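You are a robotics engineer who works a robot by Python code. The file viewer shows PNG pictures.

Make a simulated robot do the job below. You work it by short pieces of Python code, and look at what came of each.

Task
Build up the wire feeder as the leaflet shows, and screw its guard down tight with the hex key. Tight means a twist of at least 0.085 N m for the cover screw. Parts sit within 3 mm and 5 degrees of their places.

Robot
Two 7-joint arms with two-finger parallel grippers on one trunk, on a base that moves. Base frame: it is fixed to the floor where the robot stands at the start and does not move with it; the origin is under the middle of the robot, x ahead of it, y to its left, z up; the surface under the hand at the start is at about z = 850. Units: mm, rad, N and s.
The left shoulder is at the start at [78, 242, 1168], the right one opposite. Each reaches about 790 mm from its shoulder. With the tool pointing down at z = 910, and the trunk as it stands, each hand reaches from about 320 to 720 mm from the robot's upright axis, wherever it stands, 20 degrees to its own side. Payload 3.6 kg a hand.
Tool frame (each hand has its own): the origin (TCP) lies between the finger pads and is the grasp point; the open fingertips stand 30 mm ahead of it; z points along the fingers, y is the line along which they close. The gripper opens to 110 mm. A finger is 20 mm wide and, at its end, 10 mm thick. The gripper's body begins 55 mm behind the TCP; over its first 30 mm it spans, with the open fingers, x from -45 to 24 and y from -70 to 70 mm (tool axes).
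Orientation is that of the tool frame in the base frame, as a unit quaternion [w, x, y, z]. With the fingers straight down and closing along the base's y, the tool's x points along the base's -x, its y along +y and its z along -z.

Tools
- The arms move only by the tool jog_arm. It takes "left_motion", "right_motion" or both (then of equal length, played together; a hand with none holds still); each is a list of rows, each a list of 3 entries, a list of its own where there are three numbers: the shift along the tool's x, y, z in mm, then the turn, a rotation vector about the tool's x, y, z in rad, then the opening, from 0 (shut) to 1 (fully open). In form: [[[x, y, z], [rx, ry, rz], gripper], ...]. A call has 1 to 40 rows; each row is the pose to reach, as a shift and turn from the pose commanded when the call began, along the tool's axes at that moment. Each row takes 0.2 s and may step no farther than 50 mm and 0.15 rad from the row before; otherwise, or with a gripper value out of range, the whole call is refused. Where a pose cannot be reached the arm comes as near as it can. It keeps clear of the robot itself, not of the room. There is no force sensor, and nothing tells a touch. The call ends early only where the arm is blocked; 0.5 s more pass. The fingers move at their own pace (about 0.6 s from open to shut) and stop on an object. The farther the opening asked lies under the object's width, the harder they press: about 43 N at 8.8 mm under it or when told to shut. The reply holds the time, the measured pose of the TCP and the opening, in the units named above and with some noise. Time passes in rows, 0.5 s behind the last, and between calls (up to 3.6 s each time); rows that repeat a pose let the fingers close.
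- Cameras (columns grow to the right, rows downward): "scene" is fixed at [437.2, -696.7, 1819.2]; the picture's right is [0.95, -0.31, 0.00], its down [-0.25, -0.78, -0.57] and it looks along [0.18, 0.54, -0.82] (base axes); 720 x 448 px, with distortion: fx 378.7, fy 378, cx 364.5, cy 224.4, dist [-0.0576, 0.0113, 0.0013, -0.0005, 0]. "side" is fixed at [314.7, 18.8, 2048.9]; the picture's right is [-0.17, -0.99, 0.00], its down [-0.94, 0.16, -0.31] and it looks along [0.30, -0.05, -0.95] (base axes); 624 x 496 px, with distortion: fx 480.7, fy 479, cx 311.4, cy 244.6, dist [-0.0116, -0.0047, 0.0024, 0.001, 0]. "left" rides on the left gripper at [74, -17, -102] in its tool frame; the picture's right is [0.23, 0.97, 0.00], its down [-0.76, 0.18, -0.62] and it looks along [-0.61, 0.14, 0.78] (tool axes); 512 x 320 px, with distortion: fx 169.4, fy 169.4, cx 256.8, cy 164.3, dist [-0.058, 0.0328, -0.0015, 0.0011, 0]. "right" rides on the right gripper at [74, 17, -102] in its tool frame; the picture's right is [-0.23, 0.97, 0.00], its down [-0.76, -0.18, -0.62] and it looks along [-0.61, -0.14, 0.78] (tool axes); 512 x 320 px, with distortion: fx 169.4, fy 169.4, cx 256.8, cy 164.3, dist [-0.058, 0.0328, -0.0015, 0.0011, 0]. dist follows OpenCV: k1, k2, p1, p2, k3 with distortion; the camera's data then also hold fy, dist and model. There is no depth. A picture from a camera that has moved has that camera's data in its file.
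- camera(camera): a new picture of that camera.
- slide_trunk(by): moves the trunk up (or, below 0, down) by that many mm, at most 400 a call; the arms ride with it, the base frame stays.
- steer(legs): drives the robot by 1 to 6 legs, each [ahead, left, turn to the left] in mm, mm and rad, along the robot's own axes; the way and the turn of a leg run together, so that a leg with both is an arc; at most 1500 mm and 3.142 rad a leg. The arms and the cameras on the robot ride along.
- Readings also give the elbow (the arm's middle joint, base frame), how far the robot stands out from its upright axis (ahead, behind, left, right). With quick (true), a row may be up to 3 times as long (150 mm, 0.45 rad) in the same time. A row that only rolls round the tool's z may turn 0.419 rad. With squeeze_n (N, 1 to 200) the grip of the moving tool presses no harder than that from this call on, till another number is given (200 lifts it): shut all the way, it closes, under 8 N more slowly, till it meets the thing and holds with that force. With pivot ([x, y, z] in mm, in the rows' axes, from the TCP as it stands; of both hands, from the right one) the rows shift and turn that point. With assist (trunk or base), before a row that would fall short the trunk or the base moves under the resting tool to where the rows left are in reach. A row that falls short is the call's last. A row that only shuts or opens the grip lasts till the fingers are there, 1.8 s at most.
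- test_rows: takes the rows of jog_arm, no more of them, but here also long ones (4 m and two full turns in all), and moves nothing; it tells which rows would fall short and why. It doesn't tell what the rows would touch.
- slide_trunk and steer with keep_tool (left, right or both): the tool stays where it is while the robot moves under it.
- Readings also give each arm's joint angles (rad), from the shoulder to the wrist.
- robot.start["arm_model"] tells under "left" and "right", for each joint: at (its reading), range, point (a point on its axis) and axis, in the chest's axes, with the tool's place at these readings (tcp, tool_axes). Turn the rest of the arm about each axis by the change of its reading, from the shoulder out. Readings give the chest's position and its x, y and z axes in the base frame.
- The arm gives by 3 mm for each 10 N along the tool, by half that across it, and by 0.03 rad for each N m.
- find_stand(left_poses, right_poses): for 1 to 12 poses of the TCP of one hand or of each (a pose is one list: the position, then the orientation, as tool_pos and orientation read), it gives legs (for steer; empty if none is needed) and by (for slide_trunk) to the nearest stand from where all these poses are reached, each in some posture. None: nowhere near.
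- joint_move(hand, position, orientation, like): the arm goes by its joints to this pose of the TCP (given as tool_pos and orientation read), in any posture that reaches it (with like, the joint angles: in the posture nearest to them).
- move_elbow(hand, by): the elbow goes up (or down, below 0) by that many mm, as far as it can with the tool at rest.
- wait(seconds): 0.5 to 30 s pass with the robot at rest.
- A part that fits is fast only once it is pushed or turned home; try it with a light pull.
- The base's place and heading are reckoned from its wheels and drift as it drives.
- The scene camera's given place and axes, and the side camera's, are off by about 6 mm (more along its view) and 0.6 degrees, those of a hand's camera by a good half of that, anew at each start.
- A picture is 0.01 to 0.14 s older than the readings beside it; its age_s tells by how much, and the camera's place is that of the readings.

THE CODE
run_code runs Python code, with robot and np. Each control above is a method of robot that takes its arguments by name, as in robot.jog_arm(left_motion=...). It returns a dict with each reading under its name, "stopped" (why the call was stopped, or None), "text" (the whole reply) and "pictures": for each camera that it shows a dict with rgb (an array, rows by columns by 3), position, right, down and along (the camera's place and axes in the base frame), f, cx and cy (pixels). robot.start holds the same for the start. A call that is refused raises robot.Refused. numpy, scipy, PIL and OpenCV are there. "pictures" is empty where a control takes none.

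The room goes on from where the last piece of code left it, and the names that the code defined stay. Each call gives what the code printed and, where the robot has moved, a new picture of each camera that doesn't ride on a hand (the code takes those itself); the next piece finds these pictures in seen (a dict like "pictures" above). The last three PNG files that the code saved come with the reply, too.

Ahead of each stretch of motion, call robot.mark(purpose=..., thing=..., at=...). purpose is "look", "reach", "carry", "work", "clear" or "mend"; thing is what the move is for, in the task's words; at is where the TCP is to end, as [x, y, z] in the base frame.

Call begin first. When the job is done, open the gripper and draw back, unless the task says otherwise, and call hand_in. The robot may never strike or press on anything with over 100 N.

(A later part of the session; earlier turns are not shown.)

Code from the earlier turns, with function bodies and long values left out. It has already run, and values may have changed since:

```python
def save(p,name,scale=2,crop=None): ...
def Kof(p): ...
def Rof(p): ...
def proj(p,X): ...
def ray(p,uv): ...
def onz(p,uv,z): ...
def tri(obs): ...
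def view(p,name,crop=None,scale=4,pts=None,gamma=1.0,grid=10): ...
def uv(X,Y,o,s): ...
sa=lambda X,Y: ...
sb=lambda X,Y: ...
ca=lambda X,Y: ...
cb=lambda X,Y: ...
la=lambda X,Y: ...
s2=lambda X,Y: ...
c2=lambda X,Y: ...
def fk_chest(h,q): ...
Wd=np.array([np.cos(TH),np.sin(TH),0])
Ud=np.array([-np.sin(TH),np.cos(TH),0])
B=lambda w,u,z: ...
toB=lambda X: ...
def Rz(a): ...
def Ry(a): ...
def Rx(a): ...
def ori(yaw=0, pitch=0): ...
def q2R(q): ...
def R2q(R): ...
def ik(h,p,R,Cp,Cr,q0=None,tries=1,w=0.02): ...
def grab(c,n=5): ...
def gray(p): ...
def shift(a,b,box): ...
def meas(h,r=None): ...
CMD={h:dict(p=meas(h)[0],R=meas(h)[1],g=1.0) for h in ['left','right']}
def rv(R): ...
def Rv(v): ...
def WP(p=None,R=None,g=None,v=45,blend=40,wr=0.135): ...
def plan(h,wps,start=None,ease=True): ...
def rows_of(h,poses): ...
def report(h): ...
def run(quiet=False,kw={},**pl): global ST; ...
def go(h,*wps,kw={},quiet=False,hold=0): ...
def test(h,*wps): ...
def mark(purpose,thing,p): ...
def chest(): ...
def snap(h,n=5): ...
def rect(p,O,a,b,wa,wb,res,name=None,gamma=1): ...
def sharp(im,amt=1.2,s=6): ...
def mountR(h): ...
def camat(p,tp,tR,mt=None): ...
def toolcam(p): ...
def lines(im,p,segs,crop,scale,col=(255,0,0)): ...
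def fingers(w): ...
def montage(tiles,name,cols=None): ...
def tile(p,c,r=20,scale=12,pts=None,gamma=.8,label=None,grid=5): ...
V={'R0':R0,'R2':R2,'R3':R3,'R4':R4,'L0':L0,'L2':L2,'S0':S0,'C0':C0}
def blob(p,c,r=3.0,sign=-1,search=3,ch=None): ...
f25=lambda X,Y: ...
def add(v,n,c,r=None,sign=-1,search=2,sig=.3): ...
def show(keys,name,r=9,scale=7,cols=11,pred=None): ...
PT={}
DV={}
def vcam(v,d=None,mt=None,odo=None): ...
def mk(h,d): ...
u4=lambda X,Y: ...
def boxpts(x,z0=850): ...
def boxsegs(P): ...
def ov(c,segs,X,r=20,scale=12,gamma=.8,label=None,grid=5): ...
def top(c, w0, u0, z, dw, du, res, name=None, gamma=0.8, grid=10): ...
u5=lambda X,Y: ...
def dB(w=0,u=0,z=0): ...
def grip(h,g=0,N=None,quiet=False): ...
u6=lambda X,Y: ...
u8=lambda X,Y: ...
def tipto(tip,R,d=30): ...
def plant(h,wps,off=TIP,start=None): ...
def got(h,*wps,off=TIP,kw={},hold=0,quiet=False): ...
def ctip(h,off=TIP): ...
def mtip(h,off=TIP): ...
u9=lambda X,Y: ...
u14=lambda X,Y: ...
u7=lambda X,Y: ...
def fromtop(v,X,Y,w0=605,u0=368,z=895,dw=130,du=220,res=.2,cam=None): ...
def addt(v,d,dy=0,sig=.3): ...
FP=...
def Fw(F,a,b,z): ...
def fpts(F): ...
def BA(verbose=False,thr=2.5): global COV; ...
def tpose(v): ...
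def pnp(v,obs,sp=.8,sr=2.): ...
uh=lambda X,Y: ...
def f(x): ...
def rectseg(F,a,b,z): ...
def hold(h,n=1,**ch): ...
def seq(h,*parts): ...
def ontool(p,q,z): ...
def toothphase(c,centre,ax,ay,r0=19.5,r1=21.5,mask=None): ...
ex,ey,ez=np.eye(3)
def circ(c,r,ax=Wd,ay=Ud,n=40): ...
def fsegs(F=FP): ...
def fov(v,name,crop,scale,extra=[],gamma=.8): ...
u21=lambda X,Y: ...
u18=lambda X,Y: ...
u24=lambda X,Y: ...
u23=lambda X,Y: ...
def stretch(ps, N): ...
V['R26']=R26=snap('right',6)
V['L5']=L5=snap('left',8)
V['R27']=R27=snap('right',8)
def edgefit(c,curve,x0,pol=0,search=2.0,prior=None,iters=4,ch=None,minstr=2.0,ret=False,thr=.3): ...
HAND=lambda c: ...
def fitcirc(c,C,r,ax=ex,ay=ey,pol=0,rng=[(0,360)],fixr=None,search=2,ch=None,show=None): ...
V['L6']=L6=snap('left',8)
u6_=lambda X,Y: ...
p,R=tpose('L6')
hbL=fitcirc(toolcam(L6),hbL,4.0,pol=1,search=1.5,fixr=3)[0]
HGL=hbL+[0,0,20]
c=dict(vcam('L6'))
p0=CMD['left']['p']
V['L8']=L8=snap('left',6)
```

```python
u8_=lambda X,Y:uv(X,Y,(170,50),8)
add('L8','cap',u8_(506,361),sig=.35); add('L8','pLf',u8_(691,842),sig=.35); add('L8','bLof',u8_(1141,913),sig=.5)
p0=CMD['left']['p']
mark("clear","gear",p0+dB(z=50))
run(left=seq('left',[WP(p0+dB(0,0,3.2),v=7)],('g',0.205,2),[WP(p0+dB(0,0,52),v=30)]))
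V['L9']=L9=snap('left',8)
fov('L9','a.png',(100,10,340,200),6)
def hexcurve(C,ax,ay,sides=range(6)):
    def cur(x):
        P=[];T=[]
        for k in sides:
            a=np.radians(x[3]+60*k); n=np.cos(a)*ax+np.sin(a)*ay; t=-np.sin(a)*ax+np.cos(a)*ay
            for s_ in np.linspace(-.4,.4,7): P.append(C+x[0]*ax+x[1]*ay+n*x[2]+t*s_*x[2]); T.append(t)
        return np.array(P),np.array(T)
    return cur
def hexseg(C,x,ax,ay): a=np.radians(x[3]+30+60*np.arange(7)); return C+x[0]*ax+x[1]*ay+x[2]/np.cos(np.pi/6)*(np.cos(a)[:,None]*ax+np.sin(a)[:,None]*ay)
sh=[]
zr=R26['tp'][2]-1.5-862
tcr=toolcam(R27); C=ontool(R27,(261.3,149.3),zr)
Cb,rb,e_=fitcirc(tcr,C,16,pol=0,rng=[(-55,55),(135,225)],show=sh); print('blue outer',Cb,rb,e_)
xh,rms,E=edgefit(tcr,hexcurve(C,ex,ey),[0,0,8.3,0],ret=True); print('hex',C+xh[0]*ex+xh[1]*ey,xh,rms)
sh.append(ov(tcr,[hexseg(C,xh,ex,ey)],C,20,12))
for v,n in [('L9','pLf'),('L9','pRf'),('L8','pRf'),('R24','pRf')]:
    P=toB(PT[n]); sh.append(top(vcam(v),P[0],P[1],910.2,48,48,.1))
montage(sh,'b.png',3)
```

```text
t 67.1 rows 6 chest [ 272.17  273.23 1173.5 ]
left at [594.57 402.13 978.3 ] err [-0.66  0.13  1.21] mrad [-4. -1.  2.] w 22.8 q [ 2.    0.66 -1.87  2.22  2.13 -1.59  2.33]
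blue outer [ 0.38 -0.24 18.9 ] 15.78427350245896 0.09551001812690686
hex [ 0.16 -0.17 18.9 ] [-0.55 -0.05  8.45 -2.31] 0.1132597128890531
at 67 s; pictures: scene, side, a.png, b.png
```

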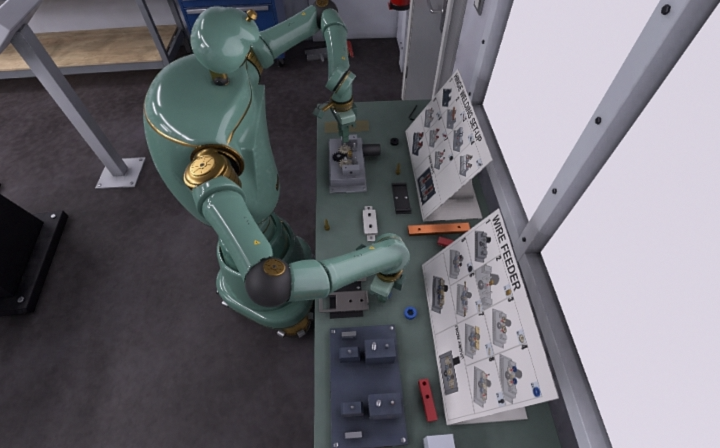

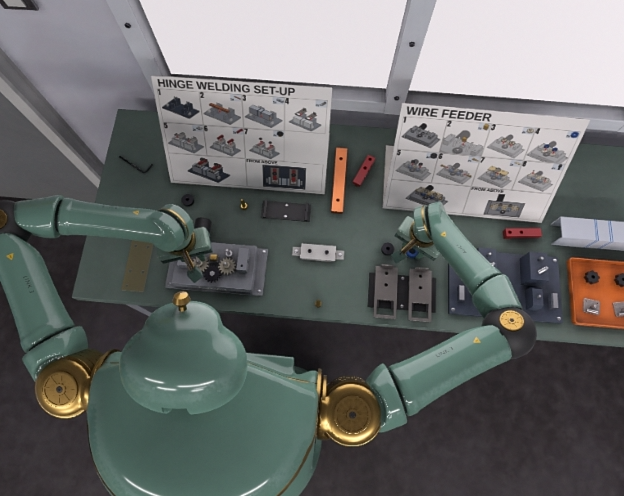

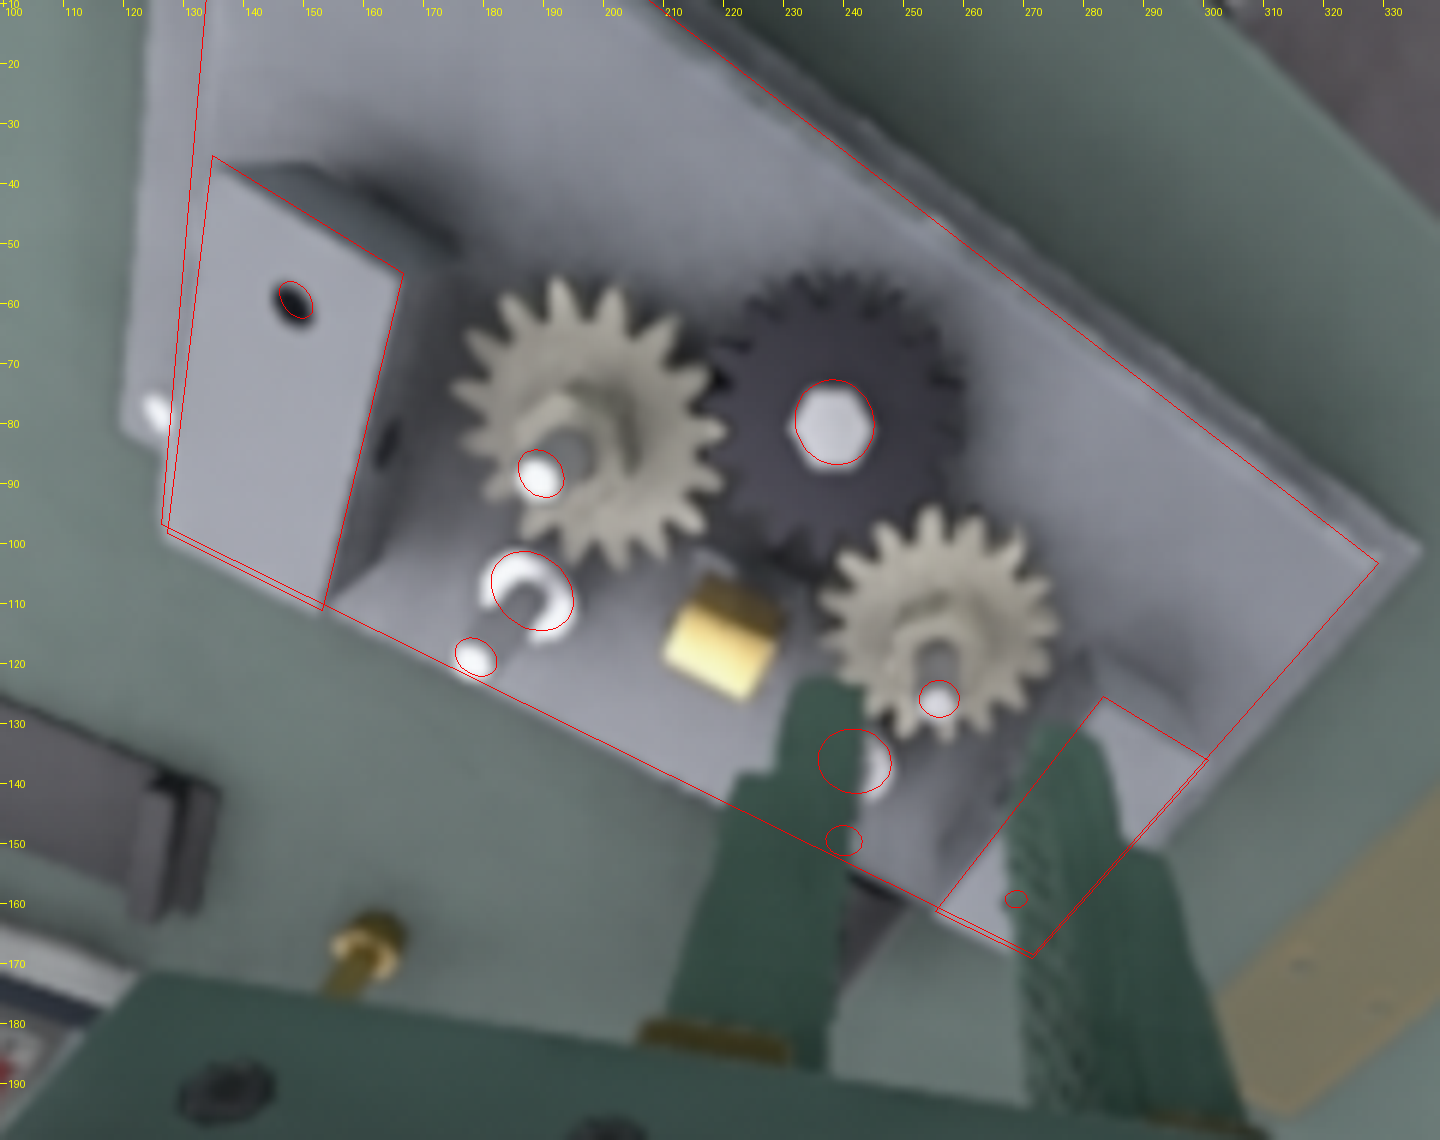

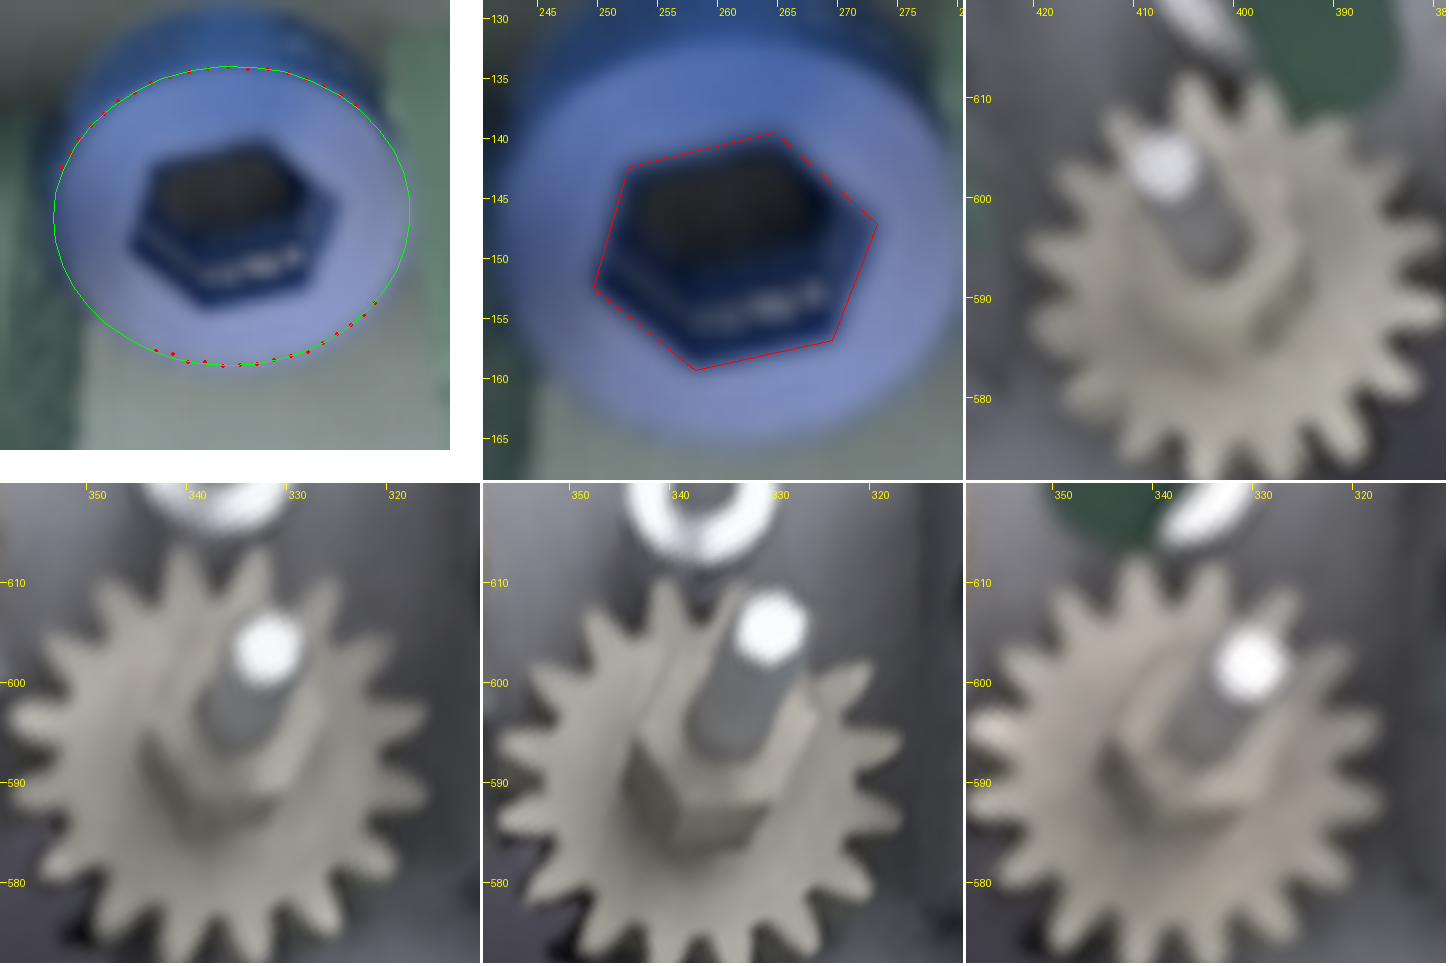

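```python
add('L9','holeR',u6_(293,306),6)
for n,c in {'pRf':(538,479),'pRr':(473,661),'pLf':(937,703)}.items(): add('L9',n,u6_(*c),sig=.35)
for n,c in {'cap':(831,429),'colR':(528,596),'bRif':(398,278),'bRof':(210,161),'bRir':(320,614),'bRor':(163,539),'wRi':(387,445),'bLof':(1204,764)}.items(): add('L9',n,u6_(*c),sig=.5)
BA()
print('tooth L',toothphase(vcam('L9'),PT['pLf']-[0,0,27.2],Wd,Ud),'R',toothphase(vcam('L9'),PT['pRf']-[0,0,27.2],Wd,Ud),toB(PT['black2']))
HR=np.array([.25,-.2,30.9]); Rg=ori(-56.3); pt=Fw(FP,FP['pf'],-FP['pb'],910.2)-Rg@HR
mark("carry","blue feed roll",pt-dB(z=12.5))
p0=CMD['right']['p']; k2=PT['black2']
pr=plan('right',[WP(p0+dB(z=70),v=25,blend=40),WP(pt+dB(10,-90,50),Rg,blend=50,v=45),WP(pt+dB(0,-.7,32),blend=12,v=25),WP(pt+dB(0,-.7,4),v=10)])
pl=plan('left',[WP(B(640,440,1000),blend=30),WP(B(770,474,965),ori(-20),.42,blend=40,v=35),WP(np.r_[k2[:2],912],v=25)])
run(left=pl,right=pr)
V['R28']=R28=snap('right',8); V['L10']=L10=snap('left',8)
fov('R28','a.png',(170,10,400,200),6); view(L10,'b.png',None,2.5,grid=50)
```

```text
chi2 211.6 dof 540 L [-1.84  0.19  0.83 -6.42 -3.65 -3.02] R [ 0.17 -4.18  7.74 -1.55  1.28 -1.98] sd [0.32 0.23 0.52 1.14 1.68 1.22 0.3  0.18 0.52 1.   1.43 1.08] [ 0.89  9.67 30.14]
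w=612.49(0.24) u=368.69(0.23) yaw=0.11(0.07) zt=887.96(1.12) zb=914.95(0.58) zp=924.94(0.58) bi=60.87(0.12) bo=85.06(0.16) ah=28.19(0.08) ha=16.94(0.09) hb=73.09(0.14) pf=-16.57(0.12) pr=16.54(0.11) pb=34.06(0.09) zr=897.73(0.73) ra=8.97(0.14) rb=11.02(0.15) ca=-38.72(0.15) zc=898.86(0.64) zcol=896.03(0.73) tf=-69.20(0.77) tr=44.77(0.42) tb=99.21(0.41) zw=903.67(0.69)
C0 [-0.99 -4.74 -4.48] [ 5.16 -6.73 -3.94] n 29 rms 0.21 [('pLr', [-0.1, -0.8])]
tooth L (np.float64(-9.123551310044054), np.float64(15.811985043495241)) R (np.float64(10.930025119400767), np.float64(18.051533839016617)) [778.49 474.6  862.39]
t 70.9 rows 18 chest [ 274.74  273.27 1165.5 ]
left at [777.81 475.63 913.8 ] err [-0.68  1.04  1.8 ] mrad [-6.  0.  3.] w 45.8 q [ 1.69  0.62 -1.69  1.46  2.07 -1.71  1.02]
right at [596.35 334.52 947.1 ] err [0.05 0.72 2.  ] mrad [-1.  3. -4.] w 31.1 q [ 1.86  0.02 -1.77  1.75 -1.97  1.62 -0.94]
at 71 s; pictures: scene, side, a.png, b.png
```

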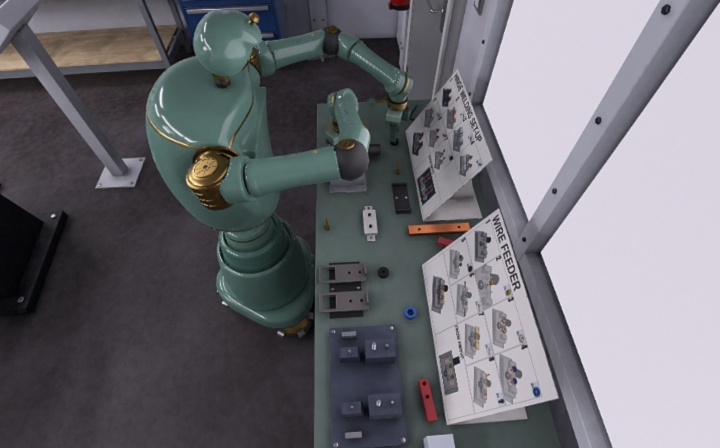

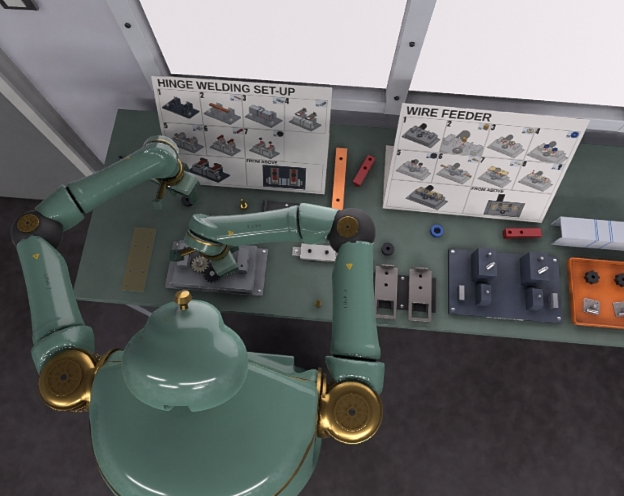

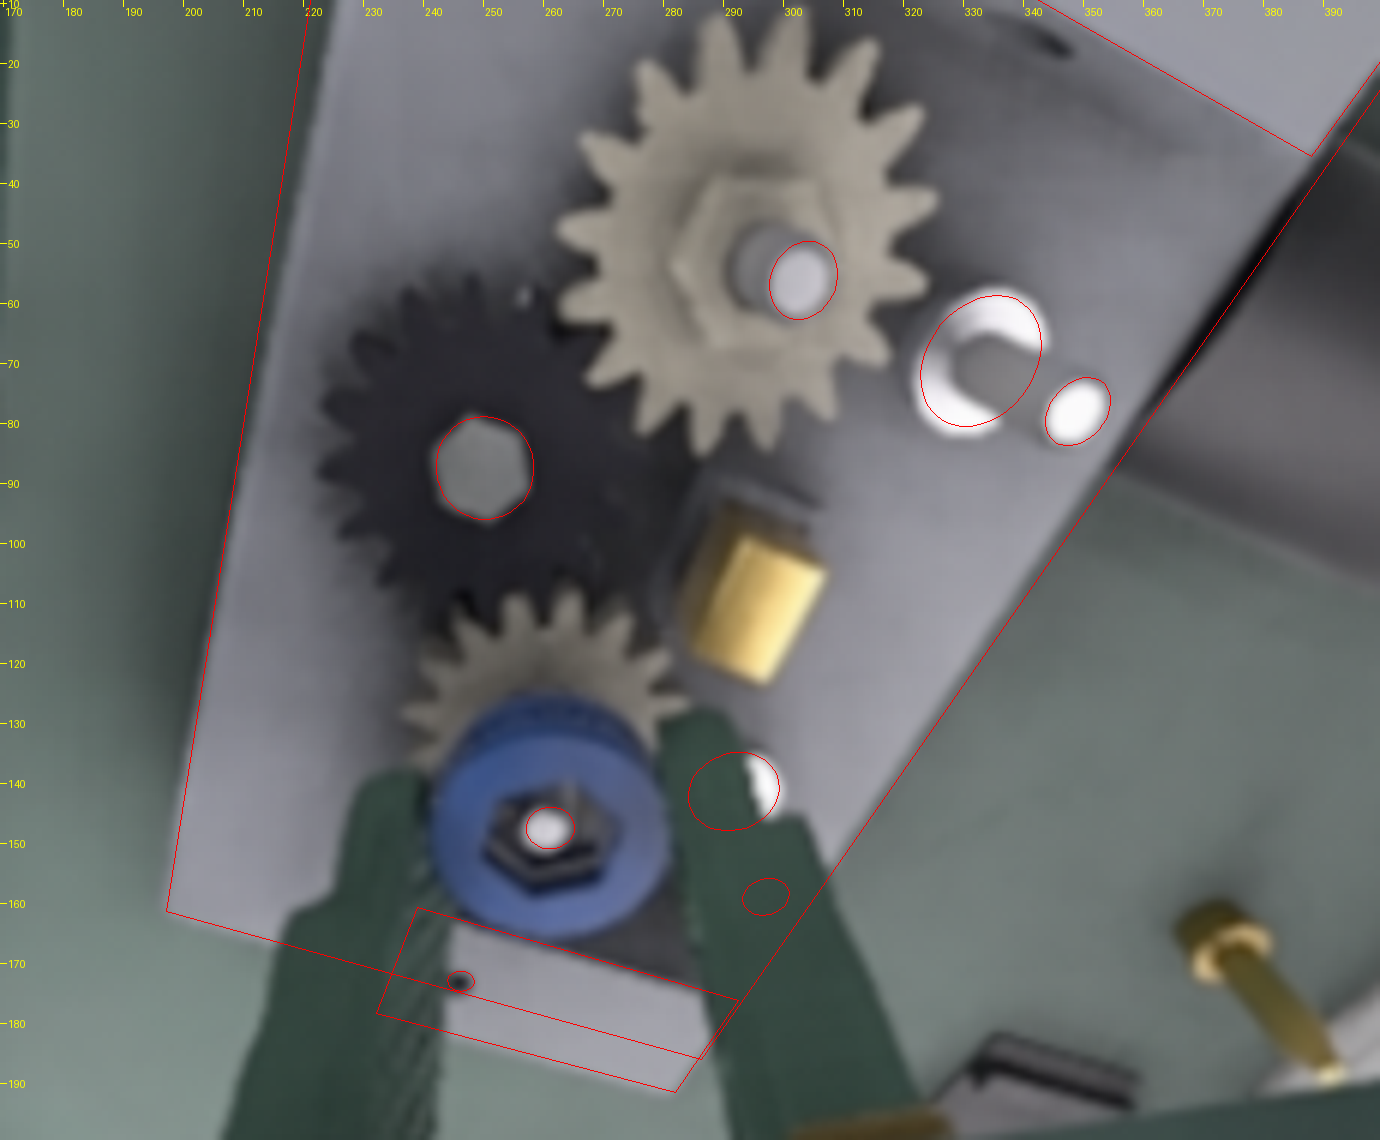

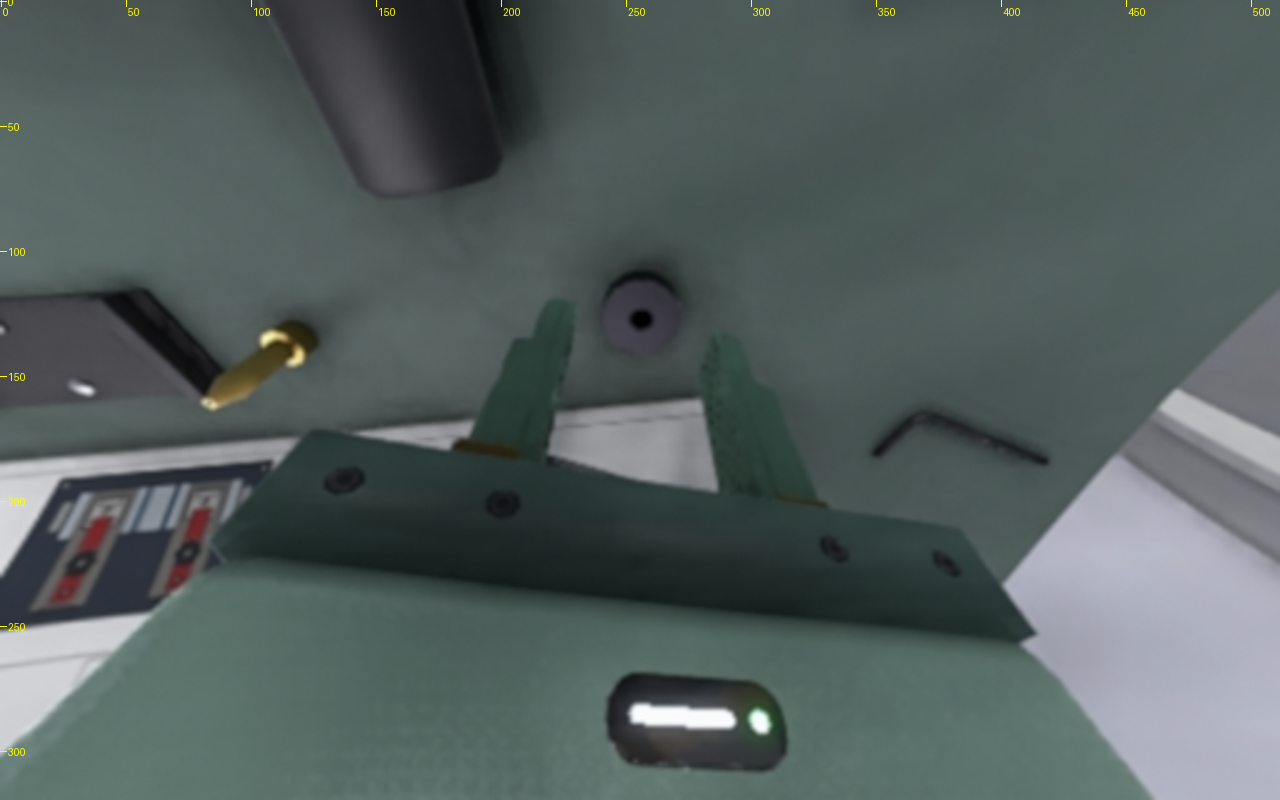

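```python
u28=lambda X,Y:uv(X,Y,(170,10),6)
for n,c in {'pLf':(800,283),'pLr':(1076,413),'pRf':(548,829),'cap':(481,468),'holeR':(458,983)}.items(): add('R28',n,u28(*c),sig=.35)
for n,c in {'colL':(980,362),'bLir':(1308,158)}.items(): add('R28',n,u28(*c),sig=.6)
add('L10','black2',f25(641,319),7)
BA()
tcr=toolcam(R28); xh,rms,E=edgefit(tcr,hexcurve(C,ex,ey,[0,2,3,4]),xh,ret=True); Cb=fitcirc(tcr,C,15.8,pol=0,rng=[(-55,55),(135,225)])[0]; print(C+xh[0]*ex+xh[1]*ey,xh,Cb)
HR=np.r_[(Cb[:2]+C[:2]+xh[:2])/2,30.9]
p,R=tpose('R28'); d=toB(Fw(FP,FP['pf'],-FP['pb'],910.2)-(p+R@HR)); print('corr',toB(DV['R28'][:3]),'d',d)
assert np.hypot(*d[:2])<1.5
p0=CMD['right']['p']
go('right',WP(p0+dB(d[0],d[1],d[2]+2),v=4,blend=0),WP(p0+dB(d[0],d[1],d[2]-5.5),v=3))
```

```text
chi2 216.2 dof 556 L [-1.78  0.16  0.8  -6.47 -3.79 -3.12] R [ 0.23 -4.17  7.72 -1.64  1.02 -1.95] sd [0.32 0.22 0.52 1.13 1.67 1.22 0.29 0.18 0.52 0.99 1.39 1.06] [ 0.91  9.68 30.15]
w=612.50(0.23) u=368.72(0.22) yaw=0.11(0.07) zt=888.04(1.11) zb=915.00(0.58) zp=924.98(0.58) bi=60.88(0.12) bo=85.07(0.16) ah=28.19(0.08) ha=16.94(0.09) hb=73.11(0.14) pf=-16.57(0.11) pr=16.56(0.10) pb=34.07(0.09) zr=897.78(0.73) ra=8.98(0.14) rb=11.02(0.15) ca=-38.76(0.14) zc=898.86(0.64) zcol=896.09(0.71) tf=-69.18(0.77) tr=44.78(0.42) tb=99.22(0.41) zw=903.73(0.69)
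C0 [-1.28 -4.84 -4.61] [ 5.32 -7.03 -3.98] n 29 rms 0.21 [('pLr', [-0.1, -0.8])]
[ 0.04 -0.08 18.9 ] [-0.67  0.05  8.5  -1.84] [-0.18 -0.76 18.9 ]
corr [ 0.35  0.15 -0.19] d [-0.32  0.28 -5.82]
t 72.1 rows 5 chest [ 274.72  273.37 1165.5 ]
right at [596.12 336.22 934.8 ] err [0.14 2.14 1.02] mrad [-1.  3. -1.] w 31.1 q [ 1.84  0.02 -1.78  1.74 -1.98  1.61 -0.93]
at 72 s; pictures: scene, side
```

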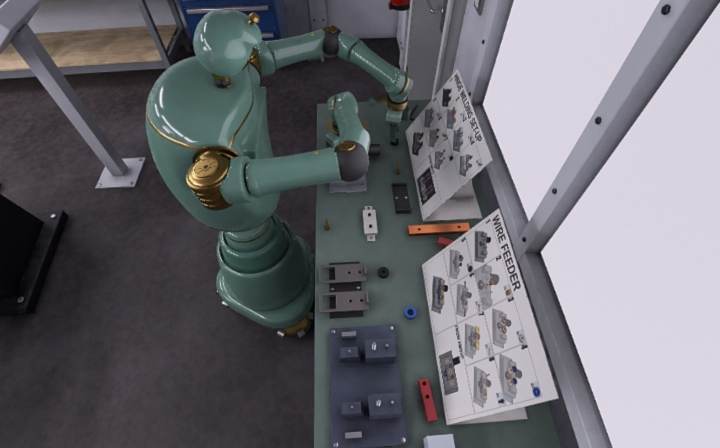

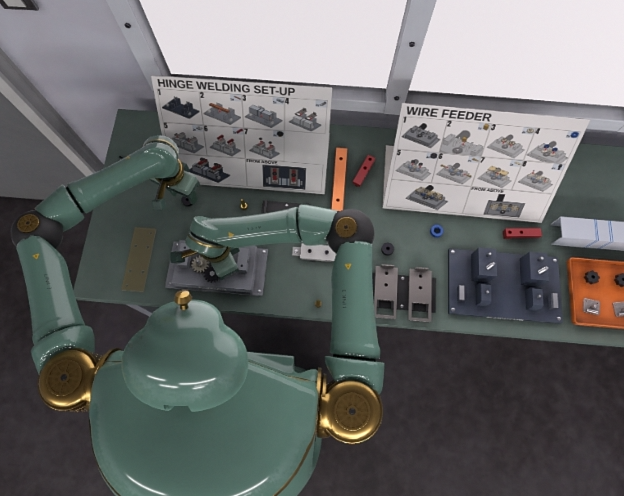

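```python
go('right',WP(CMD['right']['p']+dB(z=-8.5),v=4))
V['R29']=R29=snap('right',6); view(R29,'a.png',(200,70,330,190),8,gamma=.7)
```

```text
t 73.1 rows 4 chest [ 275.45  272.94 1166.7 ]
right at [596.32 335.44 928.4 ] err [0.34 1.36 3.12] mrad [ 2. -1. -4.] w 31.1 q [ 1.82  0.01 -1.79  1.74 -1.99  1.59 -0.93]
at 73 s; pictures: scene, side, a.png
```

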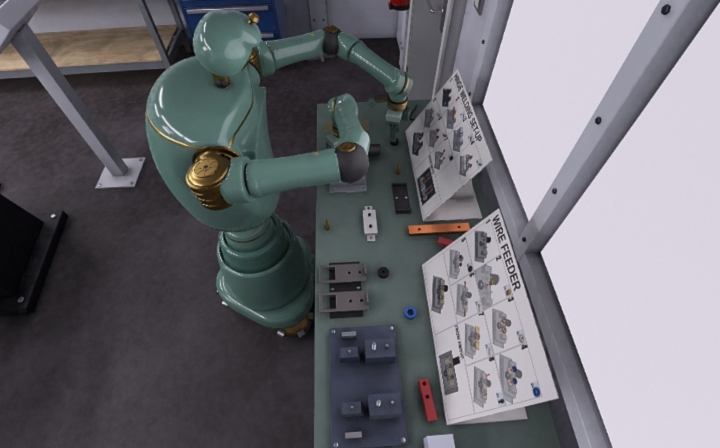

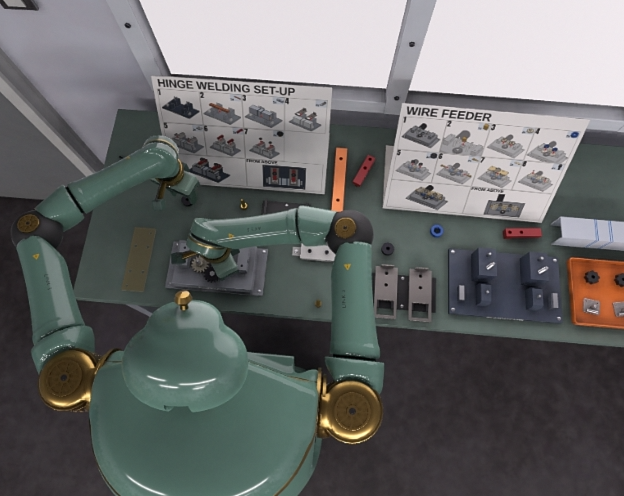

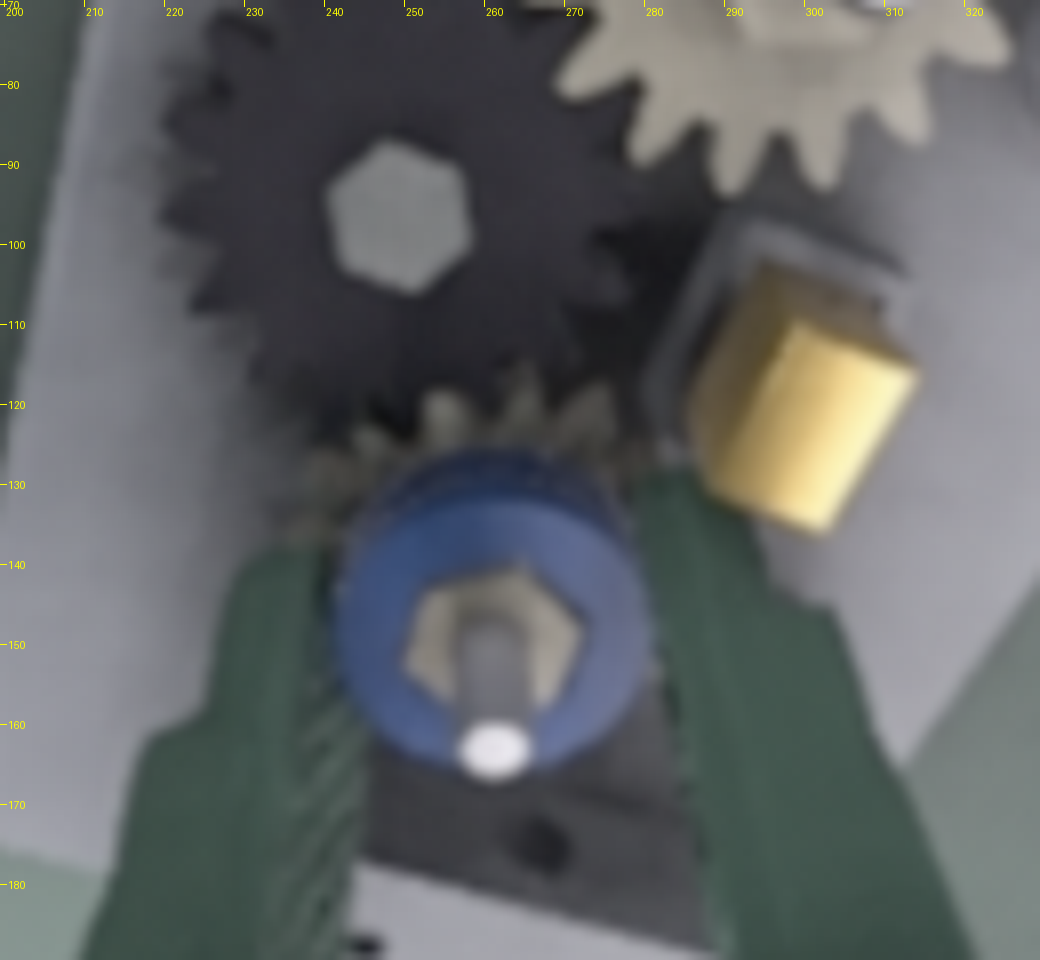

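```python
p0=CMD['right']['p']
mark("clear","blue feed roll",p0+dB(z=55))
run(right=seq('right',[WP(p0+dB(0,.3,2.5),v=7)],('g',0.335,2),[WP(p0+dB(0,.3,52),v=25)]))
V['R30']=R30=snap('right',6)
mark("reach","blue feed roll",B(749,-190,881))
go('right',WP(B(620,270,1000),blend=40),WP(B(738,-165,975),ori(-90),0.42,blend=50),WP(B(749.3,-191,915),v=30))
V['R31']=R31=snap('right',8); V['L11']=L11=snap('left',8)
fov('R30','a.png',(170,10,400,200),5)
sh=[]
c=vcam('R31'); C2_=onz(c,proj(c,B(749,-190,862))[0],862)
xh2,rms,E=edgefit(c,hexcurve(C2_,Wd,Ud),[0,0,8.4,24],search=3,iters=6,ret=True); print(toB(C2_),xh2,rms)
sh.append(ov(c,[hexseg(C2_,xh2,Wd,Ud)],C2_,20,12))
c=vcam('L11'); k2n,r_,e_=fitcirc(c,np.r_[PT['black2'][:2],862],4,Wd,Ud,pol=1,search=2.5,show=sh); print(toB(k2n),r_,e_)
print(fitcirc(c,k2n,15.8,Wd,Ud,pol=0,show=sh)); report('left')
montage(sh,'b.png',3)
```

```text
t 74.9 rows 6 chest [ 275.53  272.65 1166.5 ]
right at [596.82 336.71 976.  ] err [ 0.84  2.33 -1.28] mrad [ 3.  1. -4.] w 37.1 q [ 1.92  0.03 -1.73  1.75 -1.92  1.66 -0.97]
t 78.4 rows 15 chest [ 275.6   272.36 1166.6 ]
right at [ 747.88 -186.85  915.5 ] err [-1.42  4.15  0.5 ] mrad [ 0. -3.  2.] w 46.0 q [ 1.88  1.05 -1.99  1.33 -1.89  1.55 -1.78]
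[ 749. -190.  862.] [-0.19  0.49  8.3  21.85] 0.1295874627911121
[779.94 475.26 862.  ] 4.1652523221898266 0.14267940132352128
(array([873.72, 265.07, 862.  ]), np.float64(15.656093411169524), np.float64(0.38516506861797695))
left at [777.83 475.54 914.  ] err [-0.66  0.94  2.  ] mrad [-6.  0.  3.] w 45.8 q [ 1.69  0.62 -1.69  1.46  2.07 -1.71  1.02]
at 78 s; pictures: scene, side, a.png, b.png
```

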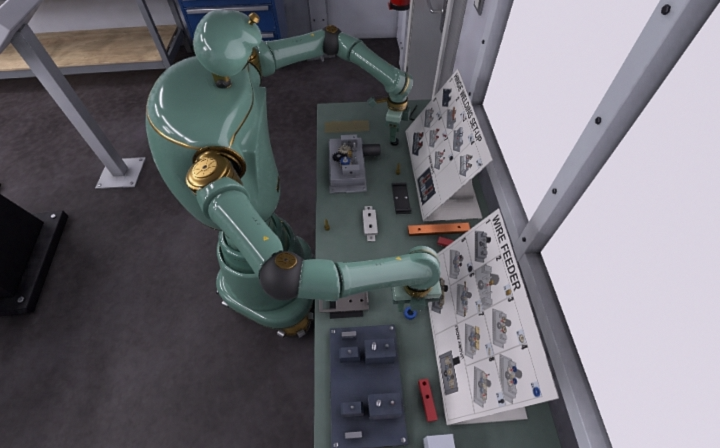

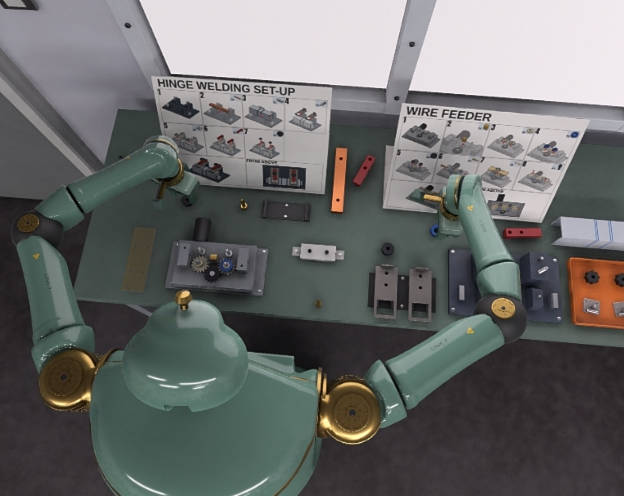

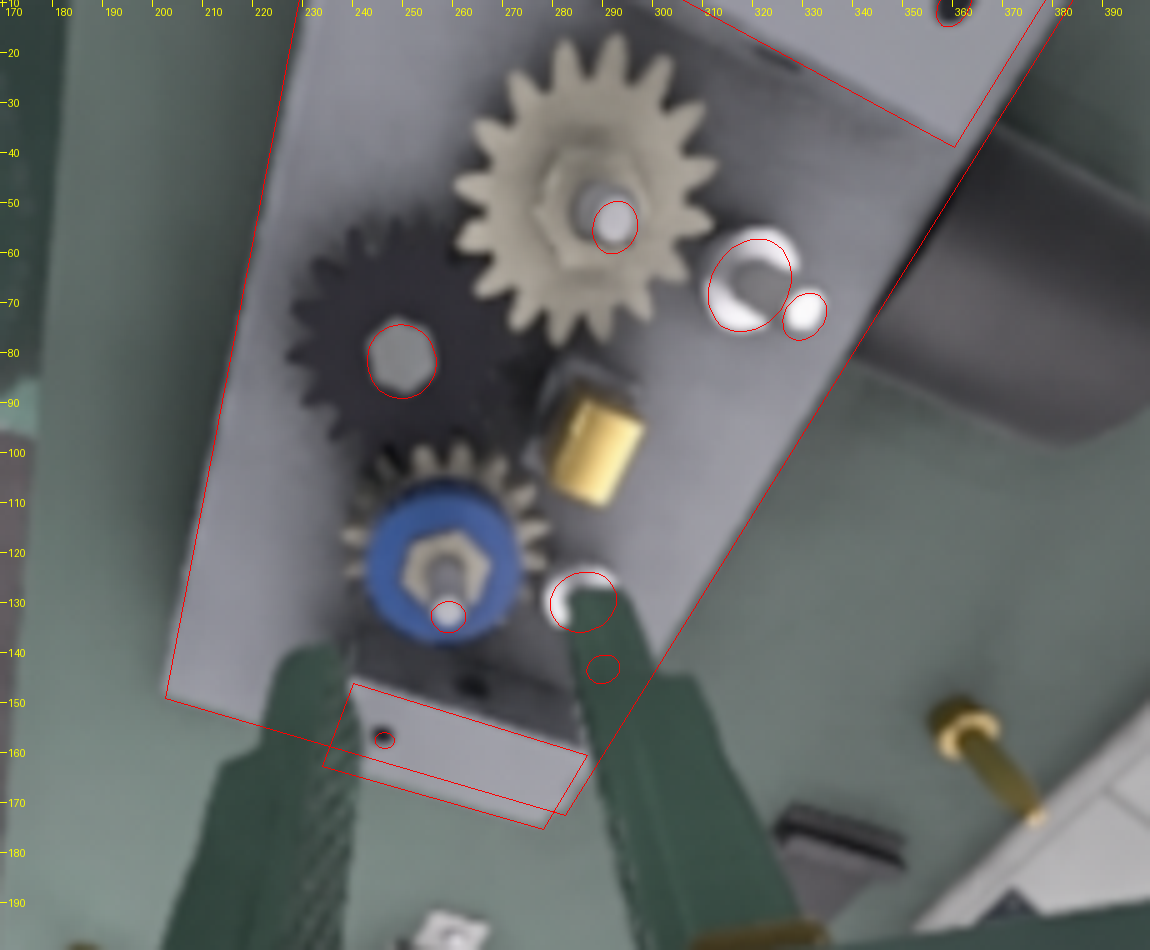

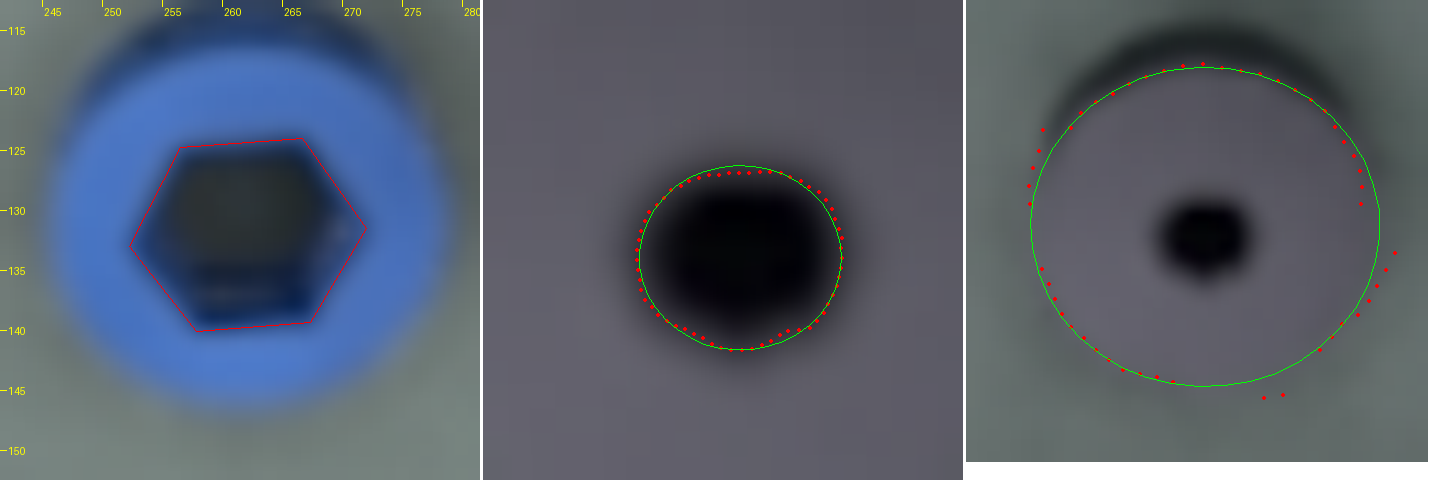

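```python
pL=CMD['left']['p']; pR=CMD['right']['p']
pl=seq('left',[WP(pL+dB(1.6,-.4,-12),v=12,blend=5),WP(pL+dB(1.6,-.4,-33.3),g=.38,v=12)])
pr=seq('right',[WP(pR+dB(.8,-2.0,-12),v=12,blend=5),WP(pR+dB(.8,-2.0,-35.2),g=.38,v=12)])
run(left=pl,right=pr)
V['L12']=L12=snap('left',6); V['R32']=R32=snap('right',6)
run(left=hold('left',1,g=0),right=hold('right',1,g=0))
V['L13']=L13=snap('left',8); V['R33']=R33=snap('right',8)
montage([tile(L13,(253,135),35,10),tile(R33,(260,140),35,10)],'a.png',2)
```

```text
t 80.3 rows 4 chest [ 275.6   272.36 1166.6 ]
left at [779.97 474.44 878.7 ] err [-0.12  0.24  0.  ] mrad [-4.  2. -5.] w 41.8 q [ 1.62  0.6  -1.68  1.42  2.   -1.65  0.97]
right at [ 748.99 -191.93  879.4 ] err [-1.11  1.07 -0.4 ] mrad [0. 0. 2.] w 42.0 q [ 1.79  1.03 -1.97  1.28 -1.86  1.47 -1.78]
t 81.1 rows 1 chest [ 275.48  272.43 1166.6 ]
left at [779.51 474.63 879.  ] err [-0.58  0.43  0.3 ] mrad [-4. -4. -5.] w 30.9 q [ 1.62  0.6  -1.68  1.43  1.99 -1.64  0.98]
right at [ 749.35 -191.73  879.6 ] err [-0.75  1.27 -0.2 ] mrad [0. 0. 2.] w 30.9 q [ 1.79  1.03 -1.97  1.28 -1.86  1.47 -1.78]
at 81 s; pictures: scene, side, a.png
```

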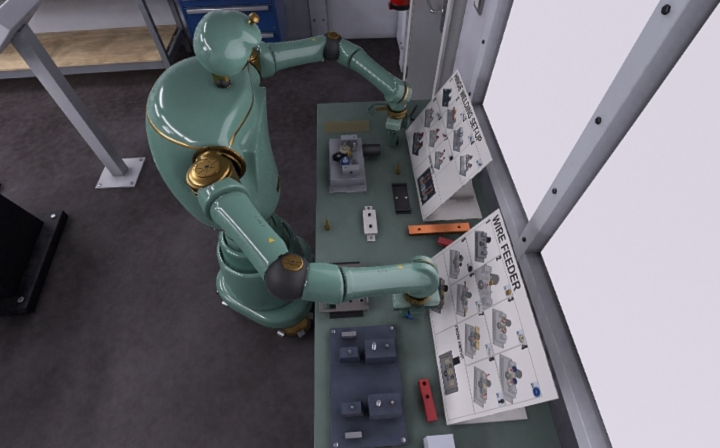

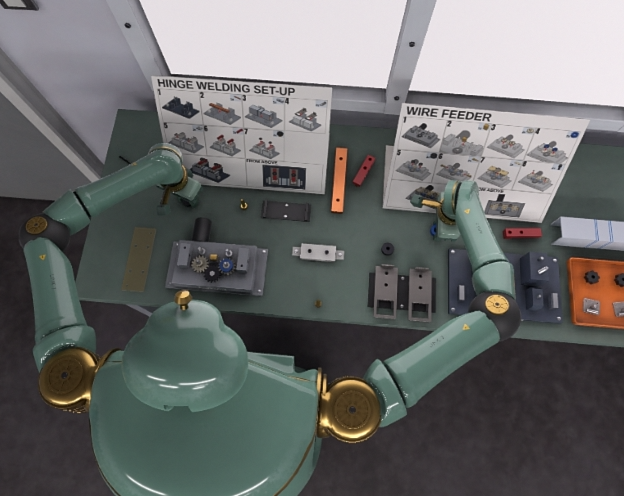

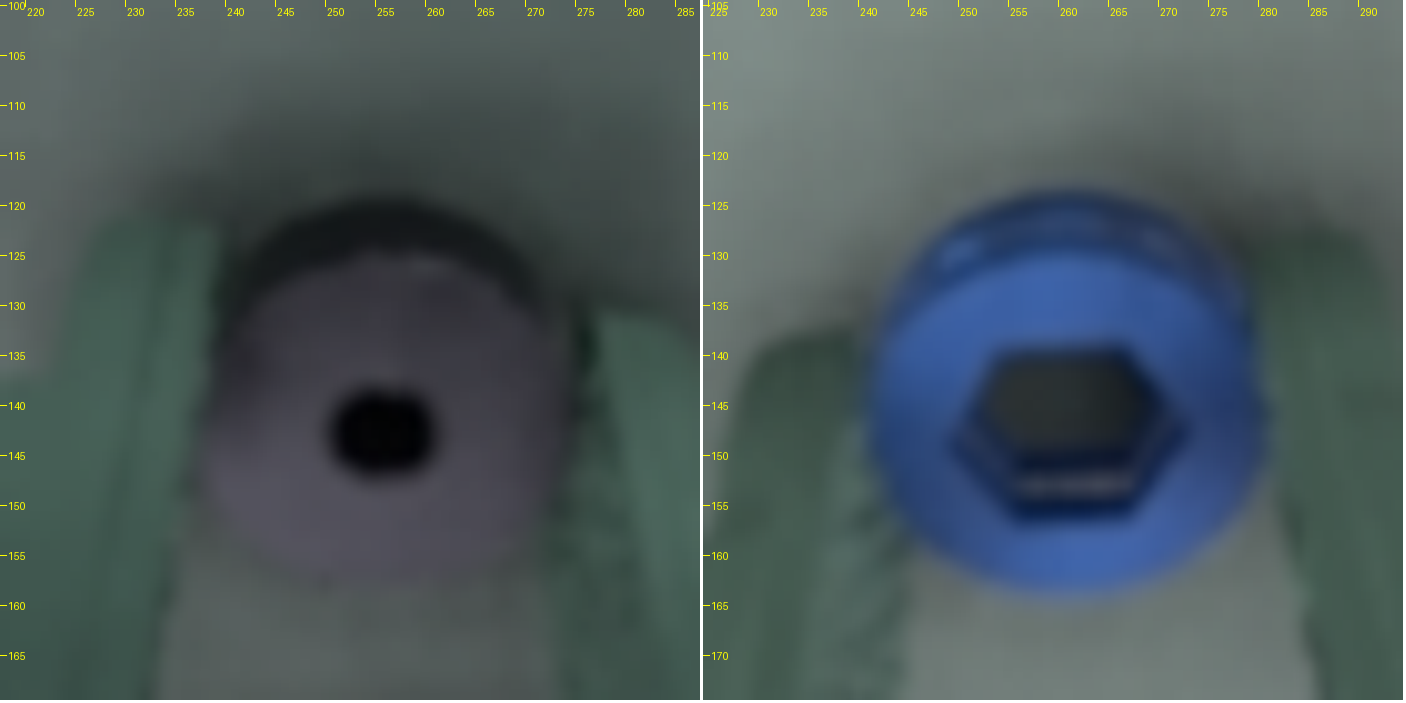

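```python
tcr=toolcam(R33); zr=18.2; C=ontool(R33,(261,147.8),zr)
Cb,rb,e_=fitcirc(tcr,C,16,pol=0,rng=[(-55,55),(135,225)]); xh,rms,E=edgefit(tcr,hexcurve(C,ex,ey),[0,0,8.3,8],ret=True); print(Cb,rb,C+np.r_[xh[:2],0],xh,rms)
HR=np.r_[(Cb[:2]+C[:2]+xh[:2])/2,zr+12]
yw=-11-180+xh[3]+60; print('yaw',yw)
Rg=ori(yw); pt=Fw(FP,FP['pf'],FP['pb'],910.2)-Rg@HR
p0=CMD['right']['p']
wps=[WP(p0+dB(z=70),v=25,blend=40),WP(pt+dB(20,-150,55),Rg,blend=50,v=45),WP(pt+dB(0,-1.2,34),blend=12,v=35),WP(pt+dB(0,-1.2,4),v=10)]
test('right',*wps)
```

```text
[ 2.21 -0.21 18.2 ] 15.754738771001904 [ 2.15 -0.1  18.2 ] [-0.45 -0.14  8.28  8.94] 0.0889463002330761
yaw -122.05557863988821
every row is in reach
at 81 s; pictures: scene, side
```

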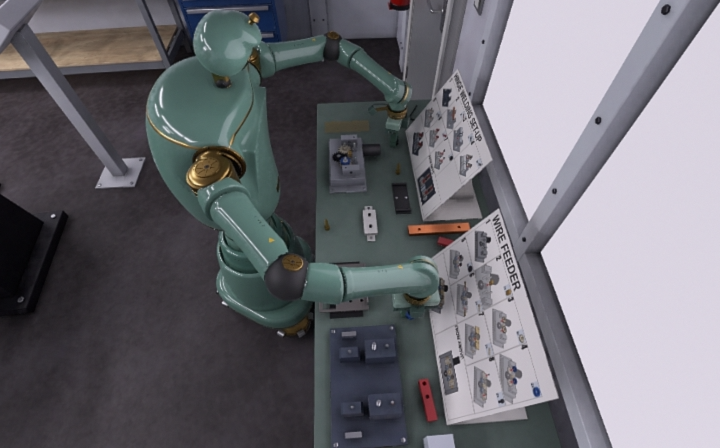

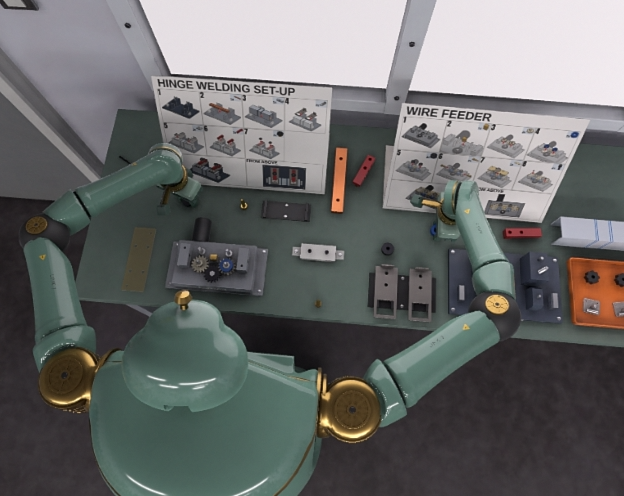

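```python
mark("carry","blue feed roll",pt-dB(z=12))
pL=CMD['left']['p']
run(right=plan('right',wps),left=plan('left',[WP(pL+dB(z=35),v=20,blend=20),WP(B(765,535,945),v=20)]))
V['R34']=R34=snap('right',8)
fov('R34','a.png',(130,10,380,210),5.5)
```

```text
t 85.6 rows 21 chest [ 275.92  274.3  1162.5 ]
right at [594.07 401.69 945.8 ] err [-0.77  2.06  1.4 ] mrad [ 3.  2. -0.] w 30.9 q [ 1.81 -0.18 -1.7   1.51 -2.02  1.71  0.14]
left at [764.8  533.93 945.5 ] err [-0.2  -1.07  0.5 ] mrad [-4. -4. -5.] w 30.9 q [ 1.76  0.8  -1.67  1.57  2.14 -1.79  0.98]
at 86 s; pictures: scene, side, a.png
```

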